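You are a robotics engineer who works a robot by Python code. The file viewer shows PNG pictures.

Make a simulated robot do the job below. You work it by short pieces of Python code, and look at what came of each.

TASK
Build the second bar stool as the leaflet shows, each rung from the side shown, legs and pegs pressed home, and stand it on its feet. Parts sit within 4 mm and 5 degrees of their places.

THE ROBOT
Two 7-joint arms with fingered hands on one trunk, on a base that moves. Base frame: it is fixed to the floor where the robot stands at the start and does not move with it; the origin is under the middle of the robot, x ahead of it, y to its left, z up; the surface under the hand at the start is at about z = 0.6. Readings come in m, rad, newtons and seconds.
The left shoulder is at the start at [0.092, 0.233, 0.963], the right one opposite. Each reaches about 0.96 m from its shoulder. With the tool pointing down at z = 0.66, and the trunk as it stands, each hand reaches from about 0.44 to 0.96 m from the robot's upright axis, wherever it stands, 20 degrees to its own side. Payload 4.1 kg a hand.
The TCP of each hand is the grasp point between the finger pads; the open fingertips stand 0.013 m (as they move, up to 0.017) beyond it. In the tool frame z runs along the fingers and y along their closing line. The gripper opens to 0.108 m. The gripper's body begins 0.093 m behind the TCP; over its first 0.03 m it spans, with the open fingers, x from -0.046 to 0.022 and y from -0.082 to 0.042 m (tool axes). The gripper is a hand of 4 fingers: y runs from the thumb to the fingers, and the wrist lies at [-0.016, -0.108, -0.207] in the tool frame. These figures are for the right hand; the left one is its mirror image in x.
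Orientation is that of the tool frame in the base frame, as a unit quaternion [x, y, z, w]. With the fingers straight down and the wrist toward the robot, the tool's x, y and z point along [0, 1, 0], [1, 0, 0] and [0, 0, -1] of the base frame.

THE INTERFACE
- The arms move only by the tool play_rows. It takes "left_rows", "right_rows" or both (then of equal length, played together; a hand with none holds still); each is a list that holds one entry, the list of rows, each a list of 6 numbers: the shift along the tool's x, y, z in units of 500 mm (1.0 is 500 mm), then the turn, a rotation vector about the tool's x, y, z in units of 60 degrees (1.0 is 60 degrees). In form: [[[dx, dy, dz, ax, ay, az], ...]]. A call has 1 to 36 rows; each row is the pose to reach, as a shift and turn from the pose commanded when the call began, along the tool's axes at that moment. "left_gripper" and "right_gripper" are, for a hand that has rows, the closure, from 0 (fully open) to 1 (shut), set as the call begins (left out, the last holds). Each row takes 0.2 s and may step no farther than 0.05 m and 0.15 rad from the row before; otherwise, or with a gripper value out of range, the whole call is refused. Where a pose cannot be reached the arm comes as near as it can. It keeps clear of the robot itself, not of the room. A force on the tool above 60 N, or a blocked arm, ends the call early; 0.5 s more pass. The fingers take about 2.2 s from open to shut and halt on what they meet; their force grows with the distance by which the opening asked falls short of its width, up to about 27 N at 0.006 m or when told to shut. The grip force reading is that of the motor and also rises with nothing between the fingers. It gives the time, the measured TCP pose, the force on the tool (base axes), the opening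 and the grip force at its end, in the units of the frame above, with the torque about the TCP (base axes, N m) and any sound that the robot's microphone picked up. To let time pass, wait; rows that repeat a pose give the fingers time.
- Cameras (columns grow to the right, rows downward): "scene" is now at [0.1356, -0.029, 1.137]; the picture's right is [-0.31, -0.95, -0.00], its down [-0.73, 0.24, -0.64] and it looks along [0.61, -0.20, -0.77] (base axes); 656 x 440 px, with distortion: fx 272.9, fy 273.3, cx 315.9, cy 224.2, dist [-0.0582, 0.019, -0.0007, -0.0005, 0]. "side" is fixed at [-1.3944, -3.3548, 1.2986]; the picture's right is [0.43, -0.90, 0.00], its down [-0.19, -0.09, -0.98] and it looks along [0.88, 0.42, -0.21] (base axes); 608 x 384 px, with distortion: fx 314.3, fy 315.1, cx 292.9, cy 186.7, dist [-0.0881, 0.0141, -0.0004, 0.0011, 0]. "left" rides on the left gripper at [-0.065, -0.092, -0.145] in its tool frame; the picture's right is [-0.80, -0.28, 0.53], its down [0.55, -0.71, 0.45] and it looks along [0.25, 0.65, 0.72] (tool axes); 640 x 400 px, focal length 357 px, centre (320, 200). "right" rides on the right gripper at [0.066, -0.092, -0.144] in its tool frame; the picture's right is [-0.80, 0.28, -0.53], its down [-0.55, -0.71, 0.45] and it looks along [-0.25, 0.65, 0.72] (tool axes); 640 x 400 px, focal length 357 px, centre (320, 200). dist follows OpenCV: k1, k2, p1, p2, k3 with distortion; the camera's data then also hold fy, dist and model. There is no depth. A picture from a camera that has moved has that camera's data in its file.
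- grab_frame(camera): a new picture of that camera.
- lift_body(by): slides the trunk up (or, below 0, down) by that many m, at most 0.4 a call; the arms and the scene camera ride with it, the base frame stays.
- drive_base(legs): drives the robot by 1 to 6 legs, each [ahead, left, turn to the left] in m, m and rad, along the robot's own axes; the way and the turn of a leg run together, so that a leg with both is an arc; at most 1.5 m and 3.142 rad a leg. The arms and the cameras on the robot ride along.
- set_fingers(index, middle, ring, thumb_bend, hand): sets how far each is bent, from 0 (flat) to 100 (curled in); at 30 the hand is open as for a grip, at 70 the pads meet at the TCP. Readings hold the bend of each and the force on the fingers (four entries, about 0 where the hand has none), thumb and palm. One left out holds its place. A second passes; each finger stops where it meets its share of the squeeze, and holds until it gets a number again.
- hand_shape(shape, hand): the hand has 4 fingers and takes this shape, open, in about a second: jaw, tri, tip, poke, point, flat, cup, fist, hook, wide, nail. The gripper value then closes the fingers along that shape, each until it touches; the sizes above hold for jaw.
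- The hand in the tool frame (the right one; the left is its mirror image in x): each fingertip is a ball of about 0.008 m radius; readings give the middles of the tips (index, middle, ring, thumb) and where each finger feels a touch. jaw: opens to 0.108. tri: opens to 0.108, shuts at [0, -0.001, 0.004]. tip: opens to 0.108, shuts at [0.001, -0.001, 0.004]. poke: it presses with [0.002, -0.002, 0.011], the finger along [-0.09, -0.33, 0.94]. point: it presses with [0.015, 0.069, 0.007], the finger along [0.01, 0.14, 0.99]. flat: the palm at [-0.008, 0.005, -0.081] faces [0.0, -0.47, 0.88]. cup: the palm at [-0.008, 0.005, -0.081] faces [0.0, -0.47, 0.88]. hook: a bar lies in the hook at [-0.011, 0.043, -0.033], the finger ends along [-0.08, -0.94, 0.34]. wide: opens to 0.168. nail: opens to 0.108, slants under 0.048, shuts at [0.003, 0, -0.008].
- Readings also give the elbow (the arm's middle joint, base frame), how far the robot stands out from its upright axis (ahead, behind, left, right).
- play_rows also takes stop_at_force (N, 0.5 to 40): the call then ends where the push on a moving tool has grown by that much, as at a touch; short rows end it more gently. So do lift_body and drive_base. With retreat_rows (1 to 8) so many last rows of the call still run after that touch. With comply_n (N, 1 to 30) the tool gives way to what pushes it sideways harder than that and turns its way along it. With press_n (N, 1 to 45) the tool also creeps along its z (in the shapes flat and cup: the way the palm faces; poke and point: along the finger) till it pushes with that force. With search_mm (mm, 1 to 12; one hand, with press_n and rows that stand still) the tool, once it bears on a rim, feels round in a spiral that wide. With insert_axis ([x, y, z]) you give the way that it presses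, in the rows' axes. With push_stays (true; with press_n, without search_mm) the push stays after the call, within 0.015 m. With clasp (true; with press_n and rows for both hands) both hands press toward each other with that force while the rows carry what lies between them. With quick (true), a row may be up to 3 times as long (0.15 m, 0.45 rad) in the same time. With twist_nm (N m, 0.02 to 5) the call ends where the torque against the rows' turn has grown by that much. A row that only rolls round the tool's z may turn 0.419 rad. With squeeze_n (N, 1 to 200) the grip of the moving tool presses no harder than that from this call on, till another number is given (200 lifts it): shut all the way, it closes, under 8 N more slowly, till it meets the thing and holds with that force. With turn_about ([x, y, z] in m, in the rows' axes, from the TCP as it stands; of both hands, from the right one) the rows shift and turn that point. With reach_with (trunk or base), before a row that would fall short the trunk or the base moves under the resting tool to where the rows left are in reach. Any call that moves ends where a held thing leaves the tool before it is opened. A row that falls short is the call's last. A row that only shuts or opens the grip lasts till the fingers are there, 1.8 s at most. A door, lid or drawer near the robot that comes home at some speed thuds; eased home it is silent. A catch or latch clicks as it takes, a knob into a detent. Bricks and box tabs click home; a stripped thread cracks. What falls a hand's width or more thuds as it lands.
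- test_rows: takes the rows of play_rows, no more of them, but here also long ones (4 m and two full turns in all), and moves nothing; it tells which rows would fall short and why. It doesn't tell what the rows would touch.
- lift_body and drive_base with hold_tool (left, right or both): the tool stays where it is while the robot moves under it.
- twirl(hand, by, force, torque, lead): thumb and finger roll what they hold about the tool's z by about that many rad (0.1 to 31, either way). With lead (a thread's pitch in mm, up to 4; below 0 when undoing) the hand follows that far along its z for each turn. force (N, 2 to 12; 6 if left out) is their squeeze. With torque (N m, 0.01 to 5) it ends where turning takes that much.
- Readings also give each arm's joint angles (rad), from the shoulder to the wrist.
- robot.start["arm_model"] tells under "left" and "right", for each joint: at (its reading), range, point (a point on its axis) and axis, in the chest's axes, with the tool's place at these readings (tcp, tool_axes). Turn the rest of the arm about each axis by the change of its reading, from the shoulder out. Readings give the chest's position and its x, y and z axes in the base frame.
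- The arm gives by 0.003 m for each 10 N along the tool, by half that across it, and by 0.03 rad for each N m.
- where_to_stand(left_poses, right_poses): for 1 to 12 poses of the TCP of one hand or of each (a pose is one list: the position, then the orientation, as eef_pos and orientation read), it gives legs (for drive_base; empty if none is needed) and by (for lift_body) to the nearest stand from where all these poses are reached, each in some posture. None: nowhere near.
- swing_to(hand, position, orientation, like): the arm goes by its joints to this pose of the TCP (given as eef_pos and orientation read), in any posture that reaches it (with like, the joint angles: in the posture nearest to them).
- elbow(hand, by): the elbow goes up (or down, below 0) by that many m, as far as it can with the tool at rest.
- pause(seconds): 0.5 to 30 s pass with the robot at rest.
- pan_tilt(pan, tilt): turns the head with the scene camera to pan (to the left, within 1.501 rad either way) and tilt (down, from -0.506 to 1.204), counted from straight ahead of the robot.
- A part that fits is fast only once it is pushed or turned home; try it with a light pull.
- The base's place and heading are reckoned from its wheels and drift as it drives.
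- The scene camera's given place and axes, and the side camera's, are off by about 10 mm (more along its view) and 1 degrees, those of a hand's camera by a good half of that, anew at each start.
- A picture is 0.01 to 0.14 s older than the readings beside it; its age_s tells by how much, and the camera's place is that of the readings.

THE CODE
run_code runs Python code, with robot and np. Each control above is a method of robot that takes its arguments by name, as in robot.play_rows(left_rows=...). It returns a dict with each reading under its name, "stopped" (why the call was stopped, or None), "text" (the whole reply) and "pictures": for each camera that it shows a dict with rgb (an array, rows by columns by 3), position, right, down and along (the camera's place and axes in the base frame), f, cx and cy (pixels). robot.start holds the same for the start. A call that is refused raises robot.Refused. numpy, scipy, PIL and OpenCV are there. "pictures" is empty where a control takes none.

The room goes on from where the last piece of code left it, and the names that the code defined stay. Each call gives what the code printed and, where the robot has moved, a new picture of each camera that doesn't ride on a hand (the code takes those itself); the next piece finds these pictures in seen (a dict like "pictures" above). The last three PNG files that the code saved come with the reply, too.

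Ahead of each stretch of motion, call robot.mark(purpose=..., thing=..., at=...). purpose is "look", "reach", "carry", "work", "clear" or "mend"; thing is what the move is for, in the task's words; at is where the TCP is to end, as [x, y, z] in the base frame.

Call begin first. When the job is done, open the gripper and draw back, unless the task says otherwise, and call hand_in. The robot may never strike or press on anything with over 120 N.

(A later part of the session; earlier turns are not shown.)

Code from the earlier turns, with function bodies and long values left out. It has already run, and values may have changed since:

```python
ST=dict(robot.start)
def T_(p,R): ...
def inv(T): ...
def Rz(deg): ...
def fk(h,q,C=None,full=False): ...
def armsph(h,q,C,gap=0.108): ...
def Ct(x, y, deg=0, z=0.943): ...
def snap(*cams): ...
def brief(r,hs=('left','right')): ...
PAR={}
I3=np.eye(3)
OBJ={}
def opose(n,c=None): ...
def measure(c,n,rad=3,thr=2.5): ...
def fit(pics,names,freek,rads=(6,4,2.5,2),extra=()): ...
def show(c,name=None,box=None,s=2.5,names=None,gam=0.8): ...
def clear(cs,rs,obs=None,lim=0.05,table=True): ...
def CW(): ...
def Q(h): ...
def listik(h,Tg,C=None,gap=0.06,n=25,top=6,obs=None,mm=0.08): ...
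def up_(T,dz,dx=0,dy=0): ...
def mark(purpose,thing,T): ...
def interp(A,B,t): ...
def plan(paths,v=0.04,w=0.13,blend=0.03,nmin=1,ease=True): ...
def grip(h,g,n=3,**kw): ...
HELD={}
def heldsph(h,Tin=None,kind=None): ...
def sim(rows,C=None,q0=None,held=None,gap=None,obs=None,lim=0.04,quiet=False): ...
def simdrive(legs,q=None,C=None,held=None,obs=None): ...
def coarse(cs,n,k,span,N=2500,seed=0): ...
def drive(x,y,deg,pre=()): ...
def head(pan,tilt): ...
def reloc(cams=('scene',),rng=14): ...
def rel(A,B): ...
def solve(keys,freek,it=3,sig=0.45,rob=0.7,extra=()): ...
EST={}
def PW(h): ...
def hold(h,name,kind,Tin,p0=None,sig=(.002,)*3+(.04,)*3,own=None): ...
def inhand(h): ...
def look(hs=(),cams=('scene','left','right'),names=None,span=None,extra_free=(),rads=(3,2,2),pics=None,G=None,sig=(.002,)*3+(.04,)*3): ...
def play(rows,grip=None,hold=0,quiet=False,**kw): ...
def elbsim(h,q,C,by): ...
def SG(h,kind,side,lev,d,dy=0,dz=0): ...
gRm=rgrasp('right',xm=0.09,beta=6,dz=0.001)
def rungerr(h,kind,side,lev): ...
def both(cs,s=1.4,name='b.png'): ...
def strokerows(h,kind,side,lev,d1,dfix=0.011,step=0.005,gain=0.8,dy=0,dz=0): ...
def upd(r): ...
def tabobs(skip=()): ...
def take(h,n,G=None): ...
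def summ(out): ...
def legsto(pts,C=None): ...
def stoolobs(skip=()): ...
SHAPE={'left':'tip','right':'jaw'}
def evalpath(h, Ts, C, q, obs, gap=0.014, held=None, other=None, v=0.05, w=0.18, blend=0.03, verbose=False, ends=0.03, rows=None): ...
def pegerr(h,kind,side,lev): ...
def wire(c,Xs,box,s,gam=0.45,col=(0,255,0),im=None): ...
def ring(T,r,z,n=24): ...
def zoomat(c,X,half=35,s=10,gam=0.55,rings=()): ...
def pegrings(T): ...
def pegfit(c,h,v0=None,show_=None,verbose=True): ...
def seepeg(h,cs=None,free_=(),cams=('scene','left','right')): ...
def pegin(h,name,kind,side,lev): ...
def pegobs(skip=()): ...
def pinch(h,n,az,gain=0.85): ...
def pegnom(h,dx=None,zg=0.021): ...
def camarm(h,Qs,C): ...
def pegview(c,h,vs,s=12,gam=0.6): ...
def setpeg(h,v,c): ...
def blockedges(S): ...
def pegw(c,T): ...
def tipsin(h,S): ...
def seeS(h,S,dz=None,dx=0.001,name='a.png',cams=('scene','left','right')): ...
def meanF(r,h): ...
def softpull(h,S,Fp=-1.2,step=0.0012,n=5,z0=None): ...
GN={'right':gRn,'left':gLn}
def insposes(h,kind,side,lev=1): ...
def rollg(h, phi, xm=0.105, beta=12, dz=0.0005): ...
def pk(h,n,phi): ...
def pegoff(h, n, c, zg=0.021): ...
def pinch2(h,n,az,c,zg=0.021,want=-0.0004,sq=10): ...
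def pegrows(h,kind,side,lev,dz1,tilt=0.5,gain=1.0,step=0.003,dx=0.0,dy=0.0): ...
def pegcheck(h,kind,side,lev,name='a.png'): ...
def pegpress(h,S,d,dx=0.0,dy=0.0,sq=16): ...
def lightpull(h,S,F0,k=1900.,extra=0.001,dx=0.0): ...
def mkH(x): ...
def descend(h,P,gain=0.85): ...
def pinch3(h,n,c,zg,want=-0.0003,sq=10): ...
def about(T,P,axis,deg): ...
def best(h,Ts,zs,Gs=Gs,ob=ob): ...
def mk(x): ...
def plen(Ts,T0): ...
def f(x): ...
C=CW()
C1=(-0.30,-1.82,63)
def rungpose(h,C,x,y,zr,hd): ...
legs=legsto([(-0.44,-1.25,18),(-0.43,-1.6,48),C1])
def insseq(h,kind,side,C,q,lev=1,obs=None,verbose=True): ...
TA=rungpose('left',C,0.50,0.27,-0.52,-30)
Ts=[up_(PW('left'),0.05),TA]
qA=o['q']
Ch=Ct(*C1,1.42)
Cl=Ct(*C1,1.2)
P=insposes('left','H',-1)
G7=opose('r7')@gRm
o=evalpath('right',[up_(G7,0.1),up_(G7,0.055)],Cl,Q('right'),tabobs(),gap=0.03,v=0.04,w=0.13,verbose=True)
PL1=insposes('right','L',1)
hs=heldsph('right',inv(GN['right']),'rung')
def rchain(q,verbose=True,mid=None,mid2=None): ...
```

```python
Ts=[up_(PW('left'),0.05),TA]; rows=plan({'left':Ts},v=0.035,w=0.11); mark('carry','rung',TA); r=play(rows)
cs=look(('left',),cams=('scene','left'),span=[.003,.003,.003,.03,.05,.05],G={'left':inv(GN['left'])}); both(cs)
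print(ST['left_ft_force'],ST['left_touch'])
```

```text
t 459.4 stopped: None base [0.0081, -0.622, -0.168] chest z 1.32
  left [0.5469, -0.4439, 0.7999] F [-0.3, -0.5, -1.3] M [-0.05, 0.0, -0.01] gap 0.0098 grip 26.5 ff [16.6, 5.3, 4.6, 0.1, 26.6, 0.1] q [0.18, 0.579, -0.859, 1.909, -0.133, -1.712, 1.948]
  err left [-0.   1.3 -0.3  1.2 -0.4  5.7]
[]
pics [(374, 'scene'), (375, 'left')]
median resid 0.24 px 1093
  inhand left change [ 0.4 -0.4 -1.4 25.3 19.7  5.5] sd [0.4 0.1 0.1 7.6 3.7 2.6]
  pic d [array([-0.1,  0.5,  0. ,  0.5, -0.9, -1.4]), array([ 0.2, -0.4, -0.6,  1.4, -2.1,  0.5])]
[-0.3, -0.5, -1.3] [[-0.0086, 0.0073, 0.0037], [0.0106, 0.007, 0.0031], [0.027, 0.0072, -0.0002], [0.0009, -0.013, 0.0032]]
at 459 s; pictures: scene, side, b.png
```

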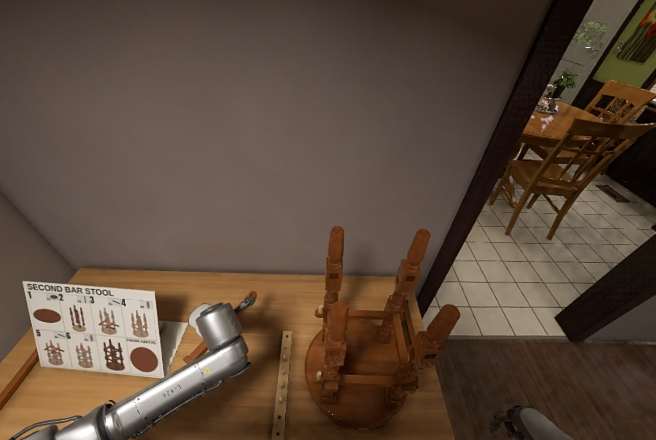

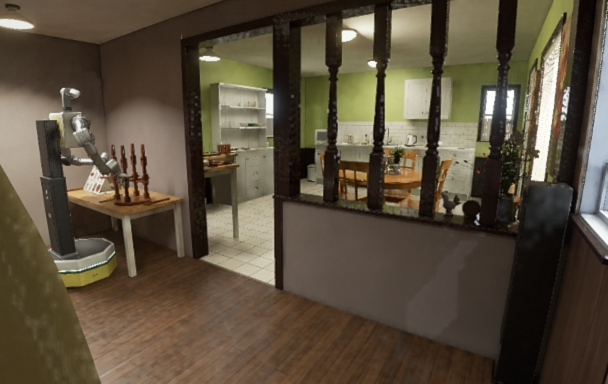

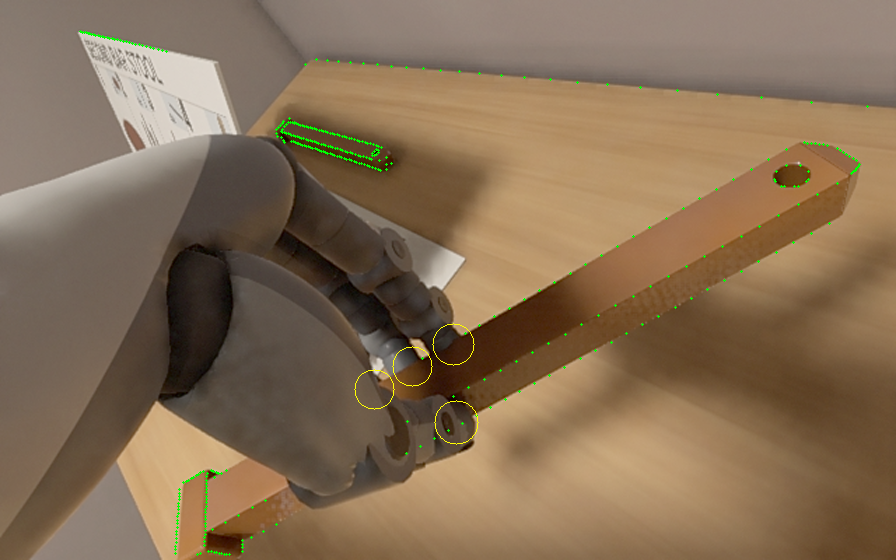

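```python
G7=opose('r7')@gRm; mark('reach','rung',up_(G7,0.055))
legs=legsto([(-0.44,-1.25,18),(-0.43,-1.6,48),C1]); simdrive(legs,obs=tabobs())
r=drive(*C1,pre=[(-0.44,-1.25,18),(-0.43,-1.6,48)])
r=upd(robot.lift_body(by=-0.12)); brief(r); head(-0.2,0.68); EST.clear()
cs=reloc(('scene',)); show(cs[0]) if False else None
```

```text
min dist to table legs 0.441
  drive [[-0.221 -0.181  0.312]
 [-0.184 -0.302  0.524]
 [-0.108 -0.232  0.262]] {}
t 465.4 stopped: None base [-0.1642, -1.3848, 0.937] chest z 1.3192
  left [-0.0812, -0.8222, 0.7985] F [0.1, -0.1, -1.3] M [-0.02, -0.01, 0.01] gap 0.0096 grip 27.1 ff [16.0, 4.6, 4.7, 0.0, 25.2, 0.0] q [0.182, 0.576, -0.859, 1.906, -0.131, -1.717, 1.946]
  right [0.3209, -1.4275, 0.8041] F [0.4, 0.2, -0.1] M [-0.02, 0.02, -0.01] gap 0.024 grip 0.0 ff [0.0, 0.0, 0.0, 0.0, 0.1, 0.0] q [-0.721, 1.243, -0.473, 2.033, -0.361, -0.175, 1.412]
[] [-0.2861 -1.8134  1.3192]
t 467.4 stopped: None base [-0.1642, -1.3847, 0.937] chest z 1.2001
  left [-0.0813, -0.8229, 0.6795] F [-0.1, 0.2, -0.8] M [-0.04, 0.01, 0.0] gap 0.0096 grip 26.8 ff [15.9, 4.7, 4.7, 0.0, 25.2, 0.0] q [0.183, 0.576, -0.857, 1.908, -0.131, -1.717, 1.946]
  right [0.3204, -1.4259, 0.685] F [0.2, 0.4, 0.4] M [0.0, 0.02, 0.0] gap 0.024 grip 0.0 ff [0.0, 0.0, 0.0, 0.0, 0.0, 0.0] q [-0.723, 1.241, -0.473, 2.035, -0.361, -0.175, 1.41]
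head [-0.201, 0.679] 468.5
pics [(376, 'scene')]
median resid 0.21 px 901
stop9 [0.0261 0.01   0.0239] was [0.0251 0.0069 0.028 ] sd [0.001  0.0009 0.0019] chest [-0.2851 -1.8117  1.2   ] 63.45
at 468 s; pictures: scene, side
```

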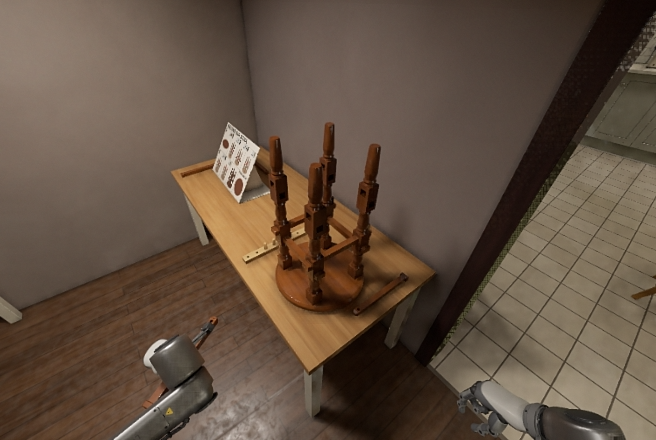

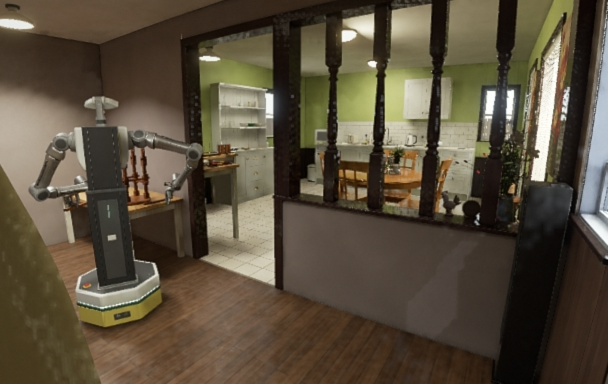

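```python
G7=opose('r7')@gRm; mark('reach','rung',up_(G7,0.05))
SHAPE['right']='jaw'
Ts=[up_(G7,0.09,-0.01,-0.03),up_(G7,0.05)]
o=evalpath('right',Ts,CW(),Q('right'),tabobs(),gap=0.06,v=0.04,w=0.13,verbose=True)
assert o['slack']>0 and o['m']>0.3
r=upd(robot.hand_shape(shape='jaw',hand='right'))
r=play(plan({'right':Ts},v=0.04,w=0.13),{'right':0.45},squeeze_n=200)
cs=snap('scene','right'); sd=fit(cs,None,['r7'],(3,2,2)); print(PAR['r7'],sd['r7']); both(cs)
```

```text
r n13 m0.43 e0.0001 q6max0.17 dq0.19 slack0.011 [ 1.03  0.97 -1.99  1.18  0.6   0.17  1.17] {}
t 472.6 stopped: None base [-0.1642, -1.3847, 0.937] chest z 1.201
  right [0.5468, -1.0634, 0.667] F [0.1, -0.4, 1.1] M [-0.03, -0.01, 0.01] gap 0.0595 grip 0.1 ff [0.1, 0.1, 0.1, 0.0, 0.0, 0.0] q [1.035, 0.986, -1.983, 1.204, 0.613, 0.155, 1.152]
  err right [ 0.5 -2.4 -1.3 -3.  -0.3 -2.4]
[]
pics [(377, 'scene'), (378, 'right')]
median resid 0.26 px 1153
[ 0.4571 -1.3794 -3.1406] [0.0002 0.0003 0.0014]
at 473 s; pictures: scene, side, b.png
```

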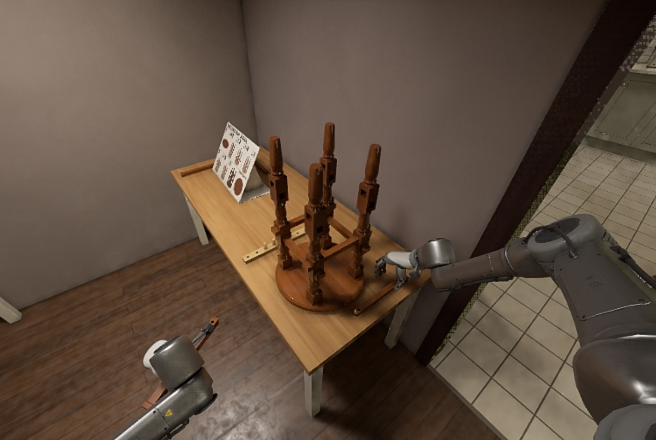

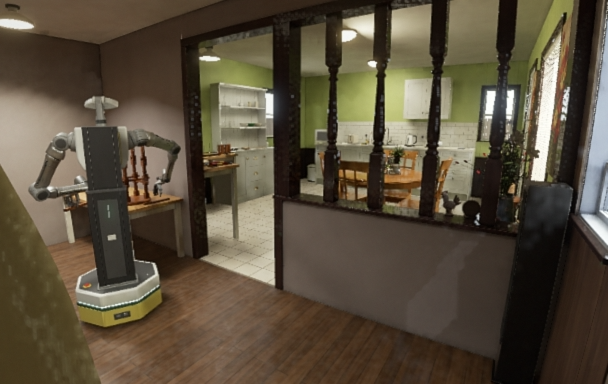

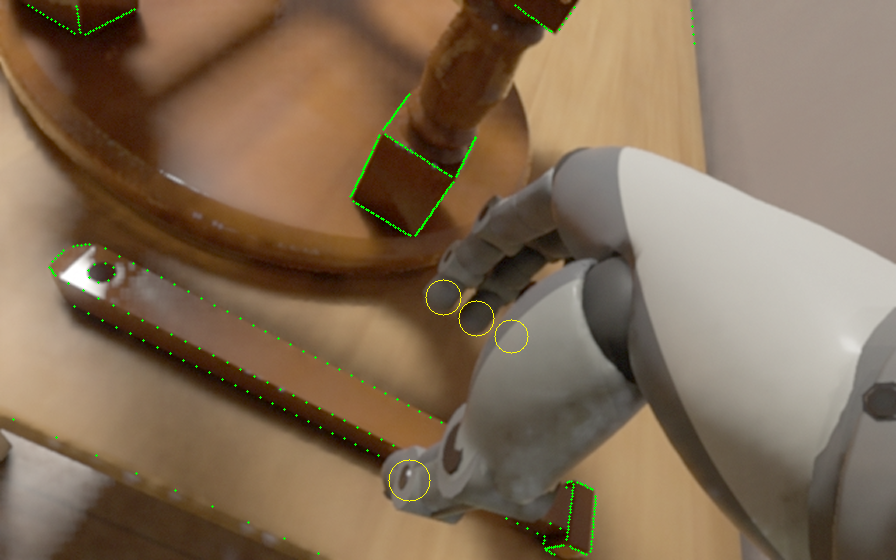

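```python
G7=opose('r7')@gRm; mark('reach','rung',G7); Tg=up_(G7,0.001)
r=play(plan({'right':[up_(G7,0.02),Tg]},v=0.014,blend=0.008))
cs=snap('scene','right'); sd=fit(cs,None,['r7'],(3,2,2)); e=rel(opose('r7')@gRm,PW('right')); print(e,ST['right_ft_force']); both(cs)
if np.abs(e[:3]).max()<4 and np.abs(e[3:]).max()<1.5: r=grip('right',1.0,4,squeeze_n=200); take('right','r7')
```

```text
t 474.3 stopped: None base [-0.1642, -1.3847, 0.937] chest z 1.2009
  right [0.5465, -1.0661, 0.6153] F [-0.8, -0.4, -0.5] M [-0.01, 0.0, 0.01] gap 0.0595 grip 0.1 ff [0.0, 0.0, 0.0, 0.0, 0.1, 0.0] q [0.939, 0.878, -1.962, 1.023, 0.641, 0.223, 1.115]
  err right [ 0.8  0.5  1.4 -0.9 -2.1  0.7]
[]
pics [(379, 'scene'), (380, 'right')]
median resid 0.25 px 1130
[ 1.06 -1.4   0.38 -0.13  0.01  0.1 ] [-0.8, -0.4, -0.5]
t 477.4 stopped: None base [-0.1642, -1.3847, 0.937] chest z 1.2009
  right [0.546, -1.0657, 0.6151] F [-0.5, 0.2, 0.0] M [0.03, 0.02, 0.04] gap 0.0127 grip 27.1 ff [13.7, 7.1, 3.8, 0.0, 24.7, 0.0] q [0.939, 0.876, -1.96, 1.025, 0.639, 0.222, 1.114]
  tips [[0.0079, 0.0131, 0.0028], [-0.0099, 0.0133, 0.0043], [-0.027, 0.0124, -0.0002], [0.0001, -0.0178, 0.0026]] ['left_mean force: [0.03, -0.08, -0.63]', 'left_touch: [[-0.0093, 0.0061, 0.0045], [0.0091, 0.0064, 0.0044], [0.0269, 0.0064, -0.0006], [0.0011, -0.0126, 0.0035]]', 'right_mean force: [-0.14, -0.15, 0.09]', 'right_touch: [[0.0078, 0.0078, 0.0039], [-0.0103, 0.0072, 0.0037], [-0.0275, 0.0062, 0.0004], [-0.0012, -0.0123, 0.0029]]']
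at 477 s; pictures: scene, side, b.png
```

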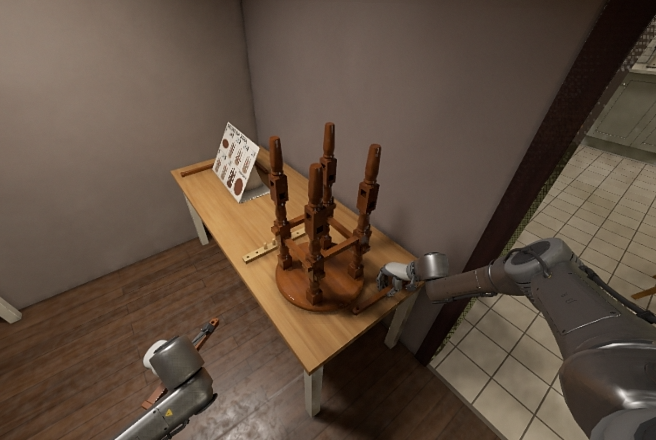

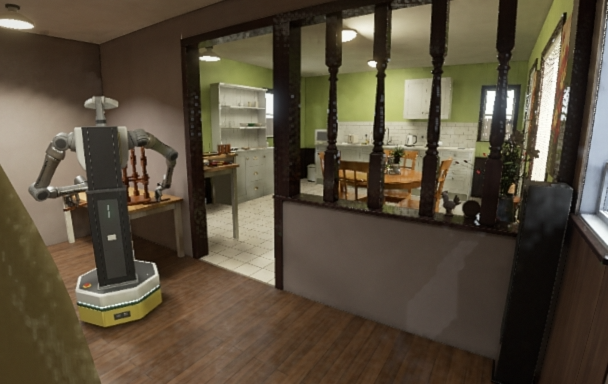

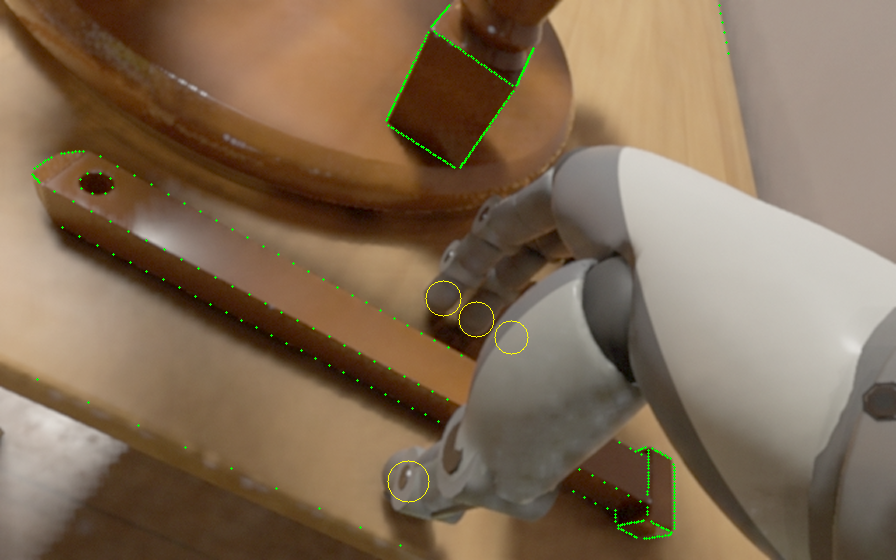

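```python
PL1=insposes('right','L',1); PHm=insposes('left','H',-1)
Cn=up_(CW(),0.22)
for z in np.linspace(0,0.22,8):
    cs_,rs_=armsph('right',Q('right'),up_(CW(),z),0.02); T=up_(PW('right'),z); hc=heldsph('right'); 
    w=clear(np.r_[cs_,hc[0]@T[:3,:3].T+T[:3,3]],np.r_[rs_,hc[1]],pegobs(),0.04); print(round(z,2),w)
mark('carry','rung',PL1[0])
r=upd(robot.lift_body(by=0.22)); brief(r); EST.clear()
cs=look(('left','right'),span=[.003,.003,.003,.03,.05,.05],G={'right':inv(GN['right'])}); both(cs)
rows=plan({'right':[up_(PL1[0],0,0,-0.02),PL1[0]],'left':[up_(PHm[0],0,-0.03,0),PHm[0]]},v=0.035,w=0.11); _=sim(rows,obs=pegobs())
```

```text
0.0 {'table': (-0.008, 36), 'seat3': (0.032, 50), 'seat4': (0.031, 50), 'L+1-1': (0.04, 6)}
0.03 {'table': (0.023, 36), 'seat3': (0.033, 50), 'seat4': (0.032, 50), 'L+1-1': (0.04, 6)}
0.06 {'L+1-1': (0.04, 6), 'L+0': (0.039, 6)}
0.09 {'L+1-1': (0.04, 6), 'L+0': (0.032, 6)}
0.13 {'L+1-1': (0.04, 6), 'L+0': (0.034, 6)}
0.16 {'L+1-1': (0.04, 6)}
0.19 {'L+1-1': (0.04, 6)}
0.22 {'L+1-1': (0.04, 6)}
t 480.7 stopped: None base [-0.1642, -1.3847, 0.937] chest z 1.4198
  left [-0.0819, -0.8215, 0.8991] F [0.3, 1.0, -1.4] M [-0.03, 0.02, -0.01] gap 0.011 grip 27.1 ff [14.4, 6.0, 2.2, 0.0, 22.3, 0.1] q [0.178, 0.576, -0.859, 1.911, -0.136, -1.717, 1.948]
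  right [0.5474, -1.066, 0.8346] F [0.4, -0.6, -1.4] M [0.01, 0.02, 0.04] gap 0.013 grip 26.6 ff [14.4, 7.4, 4.0, 0.0, 25.5, 0.1] q [0.939, 0.88, -1.958, 1.028, 0.641, 0.218, 1.112]
pics [(381, 'scene'), (382, 'left'), (383, 'right')]
median resid 0.31 px 1574
  inhand left change [-1.5  0.5  0.5 10.4 21.  49.3] sd [0.3 0.1 0.1 5.9 3.4 2.2]
  inhand right change [ -1.   -1.   -2.2 -14.8 -32.3  39.8] sd [ 0.3  0.2  0.3 10.2  4.1  2.4]
  pic d [array([-0.1, -0.3, -0.3, -0.3,  0.7, -0.5]), array([-0.2,  0. ,  0.1,  0.8,  0.4,  0.1]), array([ 0.3,  1.5, -0.2,  1.3, -1.2,  0.6])]
  sim right 17 rows err 0.0002 margin 0.38 [ 0.46  0.9  -0.94  1.87  0.28 -1.63  2.1 ] elb [ 0.28 -1.82  1.21]
  sim left 17 rows err 0.0002 margin 0.27 [ 0.6   0.34 -1.02  1.81  0.04 -1.7   1.6 ] elb [-0.43 -1.39  1.13]
    {'r:held-L+1-1': (0.013, 17, 16), 'l:held-L-1-1': (0.011, 17, 16)}
at 481 s; pictures: scene, side, b.png
```

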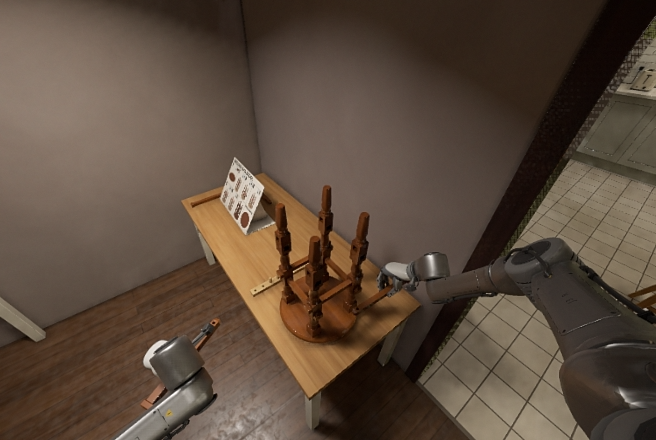

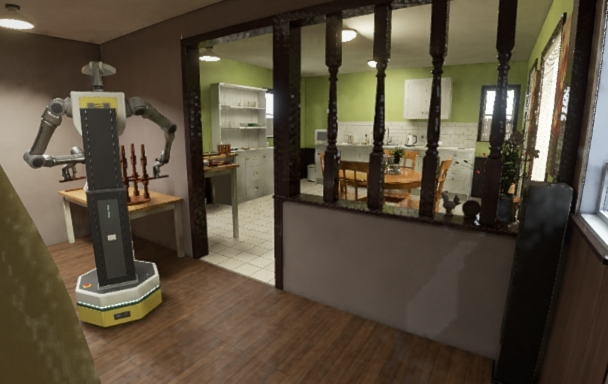

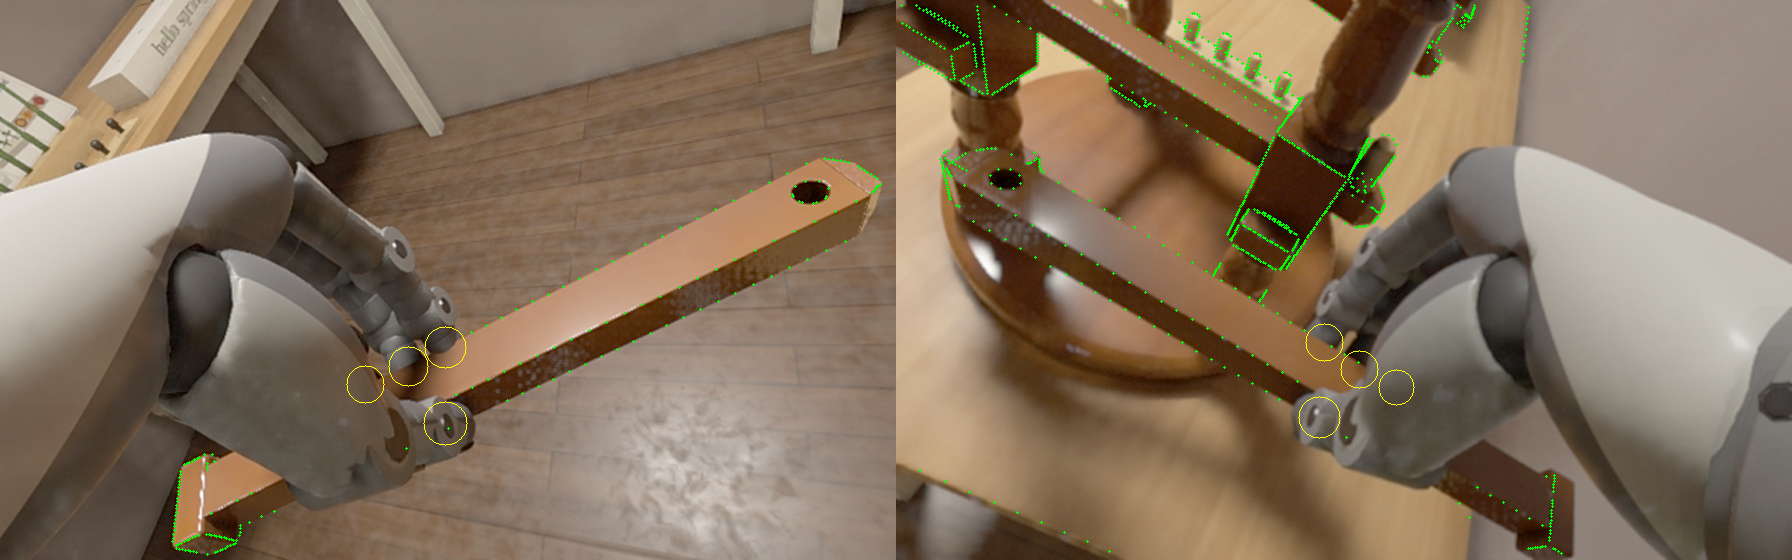

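```python
TR=SG('right','L',1,1,0.267); TL=SG('left','H',-1,1,0.267)
rows=plan({'right':[up_(TR,0,0,-0.02),TR],'left':[up_(TL,0,-0.03,0),TL]},v=0.035,w=0.11); _=sim(rows,obs=pegobs())
mark('carry','rung',TR); r=play(rows)
cs=look(('left','right'),span=[.002,.002,.002,.02,.02,.04]); both(cs)
A=rungerr('right','L',1,1); A=rungerr('left','H',-1,1)
```

```text
sim right 16 rows err 0.0001 margin 0.45 [ 0.43  0.92 -0.92  1.88  0.26 -1.56  2.08] elb [ 0.28 -1.83  1.21]
  sim left 16 rows err 0.0001 margin 0.27 [ 0.57  0.34 -1.02  1.82 -0.02 -1.7   1.66] elb [-0.44 -1.4   1.12]
    {'r:held-L+1-1': (0.014, 17, 15), 'l:held-L-1-1': (0.014, 17, 15)}
t 485.1 stopped: None base [-0.1642, -1.3847, 0.937] chest z 1.4202
  right [0.4859, -1.1312, 0.9618] F [0.0, 0.0, -0.7] M [0.0, -0.02, -0.06] gap 0.0124 grip 27.1 ff [14.2, 7.1, 3.5, 0.0, 24.8, 0.0] q [0.459, 0.941, -0.97, 1.897, 0.281, -1.567, 2.115]
  left [0.1501, -0.8741, 1.0005] F [-1.0, -0.1, -1.5] M [-0.01, -0.03, -0.01] gap 0.0118 grip 27.1 ff [14.0, 5.5, 3.4, 0.0, 22.8, 0.0] q [0.569, 0.351, -1.025, 1.841, -0.024, -1.7, 1.669]
  err right [ 0.5  0.1  0.1  6.1 -1.8 -0.1]
  err left [ 1.5 -1.3 -1.6 -1.8  5.3 -6. ]
[]
pics [(384, 'scene'), (385, 'left'), (386, 'right')]
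median resid 0.31 px 1853
  inhand left change [ -0.2   1.    0.8  50.  -22.2 -79.3] sd [0.4 0.1 0.2 8.1 4.3 3.2]
  inhand right change [ -0.2   0.7   1.4  18.7  21.6 -22.8] sd [ 0.4  0.2  0.3 10.6  4.8  3.2]
  pic d [array([ 0. ,  0.1,  0.2,  0.1,  0.5, -1. ]), array([-0.2,  1.1,  1. , -1.4,  1.9,  0. ]), array([ 0.1,  0.1,  0.7, -0.6, -0.4, -1.6])]
  d 266.2 tip(x,y,z) [-14.3   4.6   1. ] head(y,z) [-1.9 -2.6] rot [ 0.98 -0.81  1.48]
  d 267.3 tip(x,y,z) [-16.1  12.8   5. ] head(y,z) [-6.1 -1.9] rot [-3.34 -1.7   4.27]
at 485 s; pictures: scene, side, b.png
```

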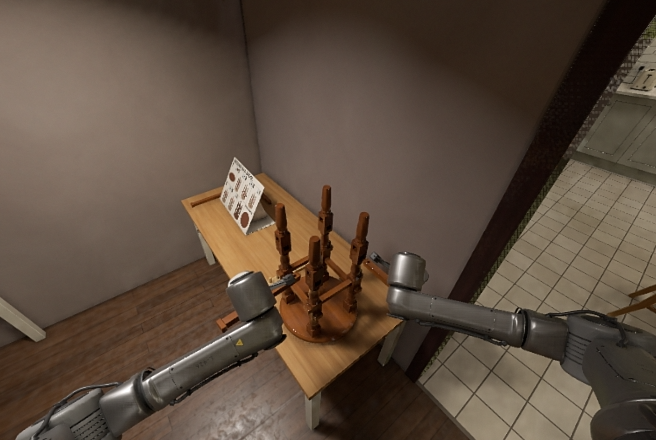

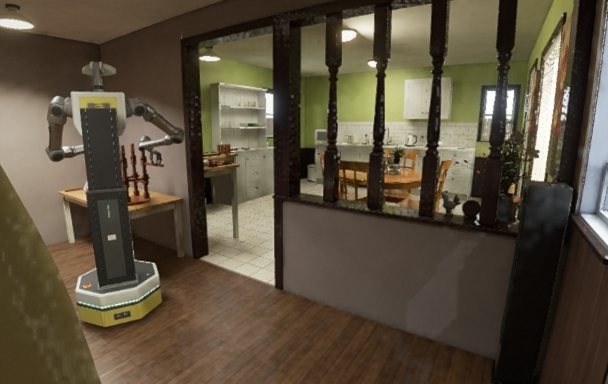

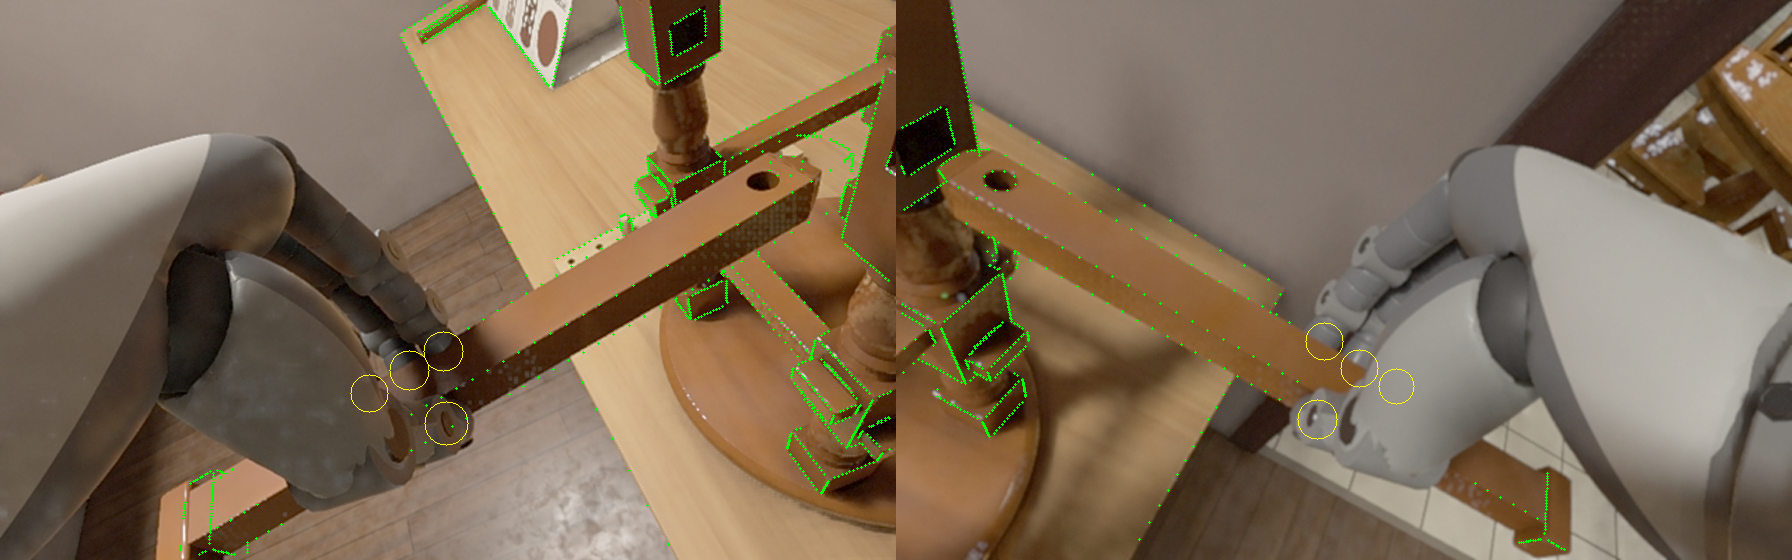

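```python
def refit(h,cs,span,G=None):
    n=HELD[h]; own=[c for c in cs if c['cam']==h]
    coarse(own,n,n,span,3000); G1=inhand(h); OBJ[n]['p1']=cs[0]['id']
    k=hold(h,n[2:].split('.')[0]+'.%dr%d'%(cs[0]['id'],np.random.randint(1000)),'rung',G1,p0=cs[0]['id'],own=own[0],sig=(.003,)*3+(.04,)*3)
    for rad in (4,2.5): measure(own[0],k,rad); solve([(own[0]['id'],k)],[k],2,rob=rad/3)
    return k
```

```text
at 485 s; pictures: none, as the robot has not moved
```

```python
def relook(cs,spans,hs=('left','right')):
    ks=[]
    for h in hs:
        n=HELD[h]; own=[c for c in cs if c['cam']==h]; best=None; v0=PAR[n].copy()
        for dx in spans:
            PAR[n]=v0+np.array([dx,0,0,0,0,0]); s0,s1=coarse(own,n,n,[.004,.002,.002,.03,.03,.05],900)
            if best is None or s1>best[0]: best=(s1,PAR[n].copy(),dx)
        PAR[n]=best[1]; G1=inhand(h); print(h,best[2],(best[1]*1000).round(1)); OBJ[n]['p1']=cs[0]['id']
        k=hold(h,n[2:]+'r','rung',G1,p0=cs[0]['id'],own=own[0]); ks.append(k)
        for rad in (3,2.5): measure(own[0],k,rad); solve([(own[0]['id'],k)],[k],2,rob=rad/3)
    sd=fit(cs,None,ks,(3,2,2))
relook(cs,(-0.016,-0.008,0,0.008,0.016)); both(cs)
A=rungerr('right','L',1,1); A=rungerr('left','H',-1,1)
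for h in('left','right'): print(h,rel(inv(GN[h]),inhand(h)),ST[h+'_touch'])
```

```text
left 0.008 [   7.3    0.1   -1.6   53.    10.6 -100.5]
right 0.008 [  0.3   0.3   1.3  18.1  18.2 -21. ]
median resid 0.30 px 1891
  d 266.2 tip(x,y,z) [-14.3   4.6   1.1] head(y,z) [-2.  -2.7] rot [ 1.12 -0.84  1.5 ]
  d 269.5 tip(x,y,z) [-19.8  20.2  -6.8] head(y,z) [-11.2   6.4] rot [-2.38  2.86  7.22]
left [-0.88 -5.21 11.24 -3.85  5.68  3.67] [[-0.0073, 0.009, 0.0046], [0.0079, 0.0076, 0.0052], [0.0275, 0.0049, -0.0014], [0.0015, -0.0118, 0.002]]
right [-1.33  1.8   1.63  0.45  0.59 -0.92] [[0.0097, 0.0081, 0.0034], [-0.0099, 0.0074, 0.004], [-0.0274, 0.0075, 0.0], [-0.0012, -0.0127, 0.003]]
at 485 s; pictures: b.png
```

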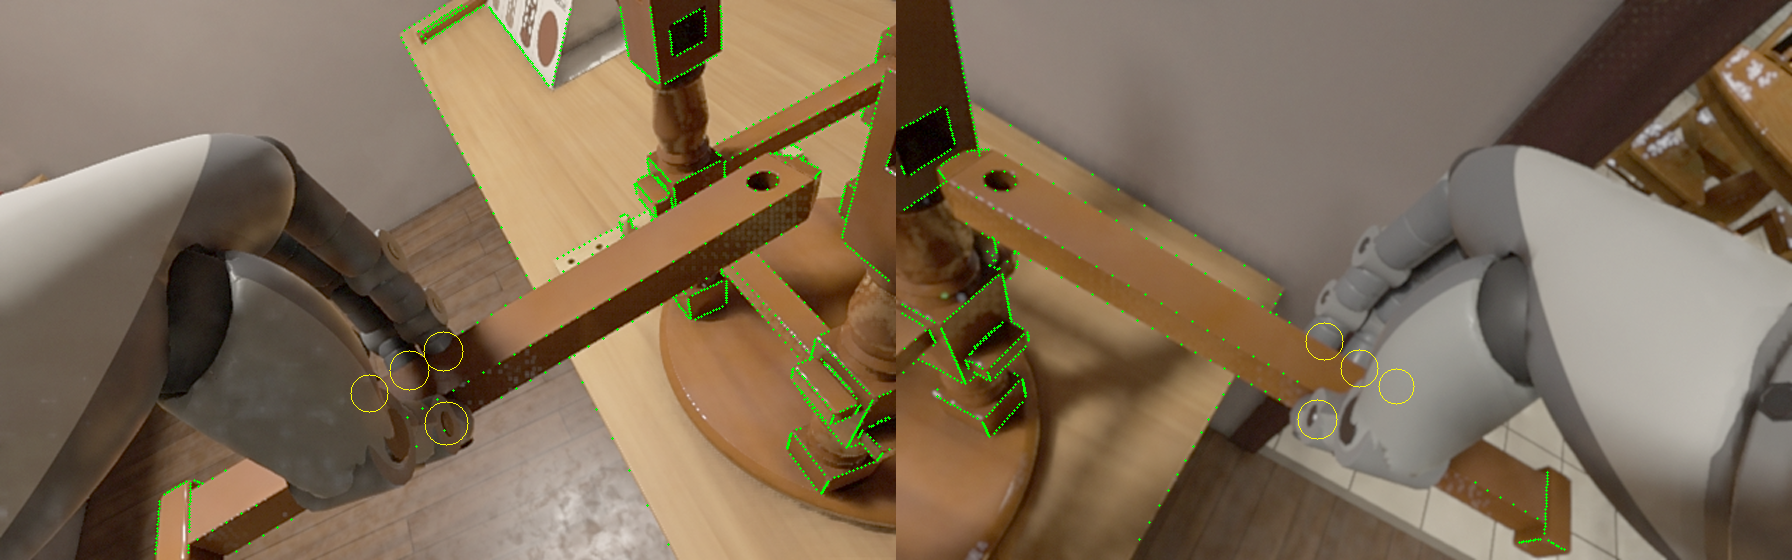

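```python
TL=SG('left','H',-1,1,0.264); TL=interp(PW('left'),TL,0.92); TR=interp(PW('right'),SG('right','L',1,1,0.263),0.85)
rows=plan({'left':[TL],'right':[TR]},v=0.01,w=0.04); mark('carry','rung',TL); r=play(rows)
cs=look(('left','right'),span=[.002,.002,.002,.03,.03,.06]); both(cs)
A=rungerr('right','L',1,1); A=rungerr('left','H',-1,1)
for h in('left','right'): print(h,rel(inv(GN[h]),inhand(h)),ST[h+'_touch'])
```

```text
t 487.4 stopped: None base [-0.1642, -1.3847, 0.937] chest z 1.4202
  left [0.1565, -0.8795, 0.9989] F [-0.4, 0.5, -1.2] M [-0.02, -0.01, 0.01] gap 0.0128 grip 27.1 ff [17.9, 7.3, 1.2, 0.0, 21.8, 0.1] q [0.553, 0.396, -1.051, 1.869, -0.049, -1.571, 1.623]
  right [0.4863, -1.1261, 0.964] F [0.0, 0.2, -0.7] M [-0.04, -0.01, 0.02] gap 0.0124 grip 26.9 ff [13.8, 7.2, 4.0, 0.0, 25.0, 0.0] q [0.473, 0.92, -0.976, 1.883, 0.274, -1.606, 2.122]
  err left [-1.   1.9  0.2 -2.2 -3.2  7.2]
  err right [ 0.2 -1.5 -0.8 -4.   1.5  2.3]
[]
pics [(387, 'scene'), (388, 'left'), (389, 'right')]
median resid 0.30 px 2170
  inhand left change [ -0.7  -0.7  -0.2  21.2 -18.4  46.5] sd [0.3 0.1 0.1 5.9 3.3 2.7]
  inhand right change [ -0.   -0.1  -0.1  -2.  -11.3  -0.4] sd [ 0.4  0.2  0.3 11.5  5.2  3.5]
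  pic d [array([-0.2,  0.2, -0. ,  0.1,  0.6, -0.9]), array([ 0.9, -0.1, -0.1,  0.4, -0. , -1.3]), array([-1.5,  0.9, -0.6, -0.3, -0.5, -1.7])]
  d 262.7 tip(x,y,z) [-10.7   1.8  -0.6] head(y,z) [0.6 0.9] rot [-0.02  0.35  0.26]
  d 263.3 tip(x,y,z) [-11.6  -8.4   1.4] head(y,z) [ 3.7 -0.4] rot [-0.83 -0.39 -2.76]
left [-0.57 -0.99  9.78 -4.71  4.78  0.81] [[-0.0017, 0.009, 0.0026], [0.0051, 0.0076, 0.0072], [0.0265, 0.0036, -0.0007], [0.0009, -0.0124, 0.0022]]
right [-1.41  1.91  2.84  0.31  1.24 -0.91] [[0.0088, 0.0083, 0.0037], [-0.0094, 0.007, 0.0043], [-0.0267, 0.0056, 0.0003], [-0.0014, -0.0119, 0.0031]]
at 487 s; pictures: scene, side, b.png
```

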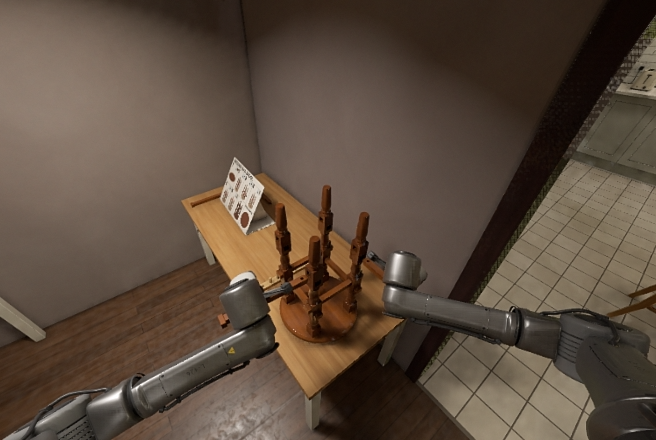

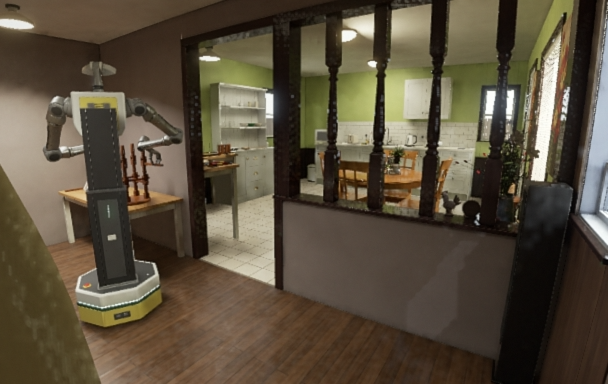

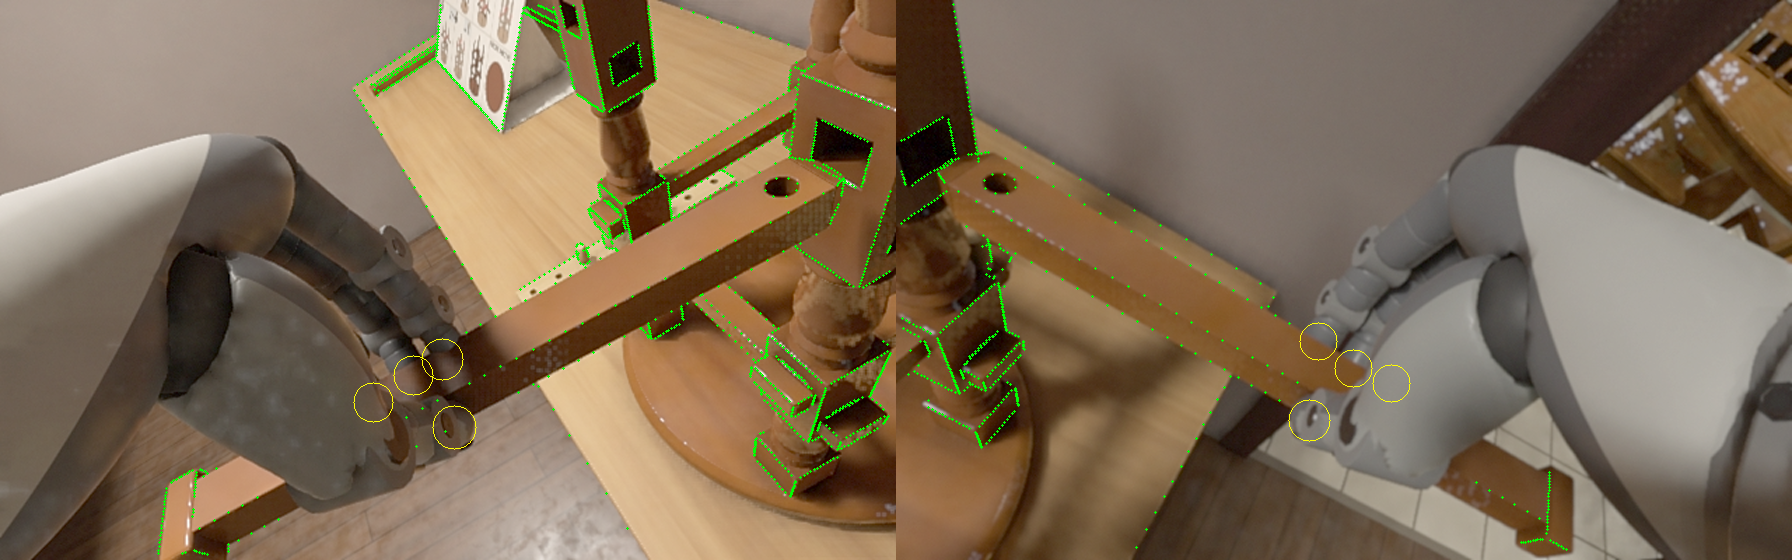

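```python
h='left'; rr=strokerows(h,'H',-1,1,0.133,dfix=0.007,gain=0.85); mark('work','rung into the legs',rr[-1])
r=play({h:rr},stop_at_force=5)
cs=look(('left','right'),span=[.003,.002,.002,.03,.03,.06]); both(cs)
A=rungerr('right','L',1,1); A=rungerr('left','H',-1,1)
for h in('left','right'): print(h,rel(inv(GN[h]),inhand(h)),ST[h+'_touch'])
```

```text
t 489.1 stopped: stopped in row 5 (left hand): the force on the tool changed by as much as was asked; the commanded pose now lies on the row's line, as far along as the tool got base [-0.1642, -1.3847, 0.937] chest z 1.4194
  left [0.1683, -0.8797, 0.9988] F [0.6, -0.6, -0.3] M [0.01, 0.03, 0.0] gap 0.0117 grip 27.0 ff [13.2, 5.5, 3.9, 0.0, 22.6, 0.0] q [0.569, 0.349, -1.051, 1.822, -0.073, -1.606, 1.646]
  err left [118.2  -1.7   0.1   0.6  -0.1  -3. ]
["stopped in row 5 (left hand): the force on the tool changed by as much as was asked; the commanded pose now lies on the row's line, as far along as the tool got"]
pics [(390, 'scene'), (391, 'left'), (392, 'right')]
median resid 0.28 px 2090
  inhand left change [  0.8  -0.7   0.1 -20.7   5.3 -25.9] sd [0.3 0.1 0.1 8.3 3.6 2.7]
  inhand right change [ 0.   0.2 -0.   3.1 -3.4 -5.3] sd [ 0.4  0.2  0.2 11.4  5.1  3.4]
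  pic d [array([ 0.1, -0. ,  0.1, -0.3,  0.5, -0.7]), array([ 0.2,  1.2, -0.3, -0.2,  0.7,  1.6]), array([ 0.1,  1.9,  0.5, -1.9, -0.6, -1.3])]
  d 262.8 tip(x,y,z) [-10.8   1.8  -1.6] head(y,z) [-0.5  1. ] rot [0.14 0.59 0.52]
  d 251.4 tip(x,y,z) [ 0.5  3.2 -0.2] head(y,z) [-3.1  0.1] rot [0.63 0.08 1.44]
left [-1.24 -4.48  9.95 -3.74  4.98  2.47] [[-0.007, 0.0082, 0.0039], [0.0082, 0.006, 0.0052], [0.0271, 0.0049, -0.0006], [0.0003, -0.013, 0.0018]]
right [-1.4   1.12  3.22  0.44  1.44 -0.58] [[0.009, 0.0082, 0.0042], [-0.0107, 0.0073, 0.0041], [-0.0258, 0.0069, -0.0013], [-0.0016, -0.0121, 0.0033]]
at 489 s; pictures: scene, side, b.png
```

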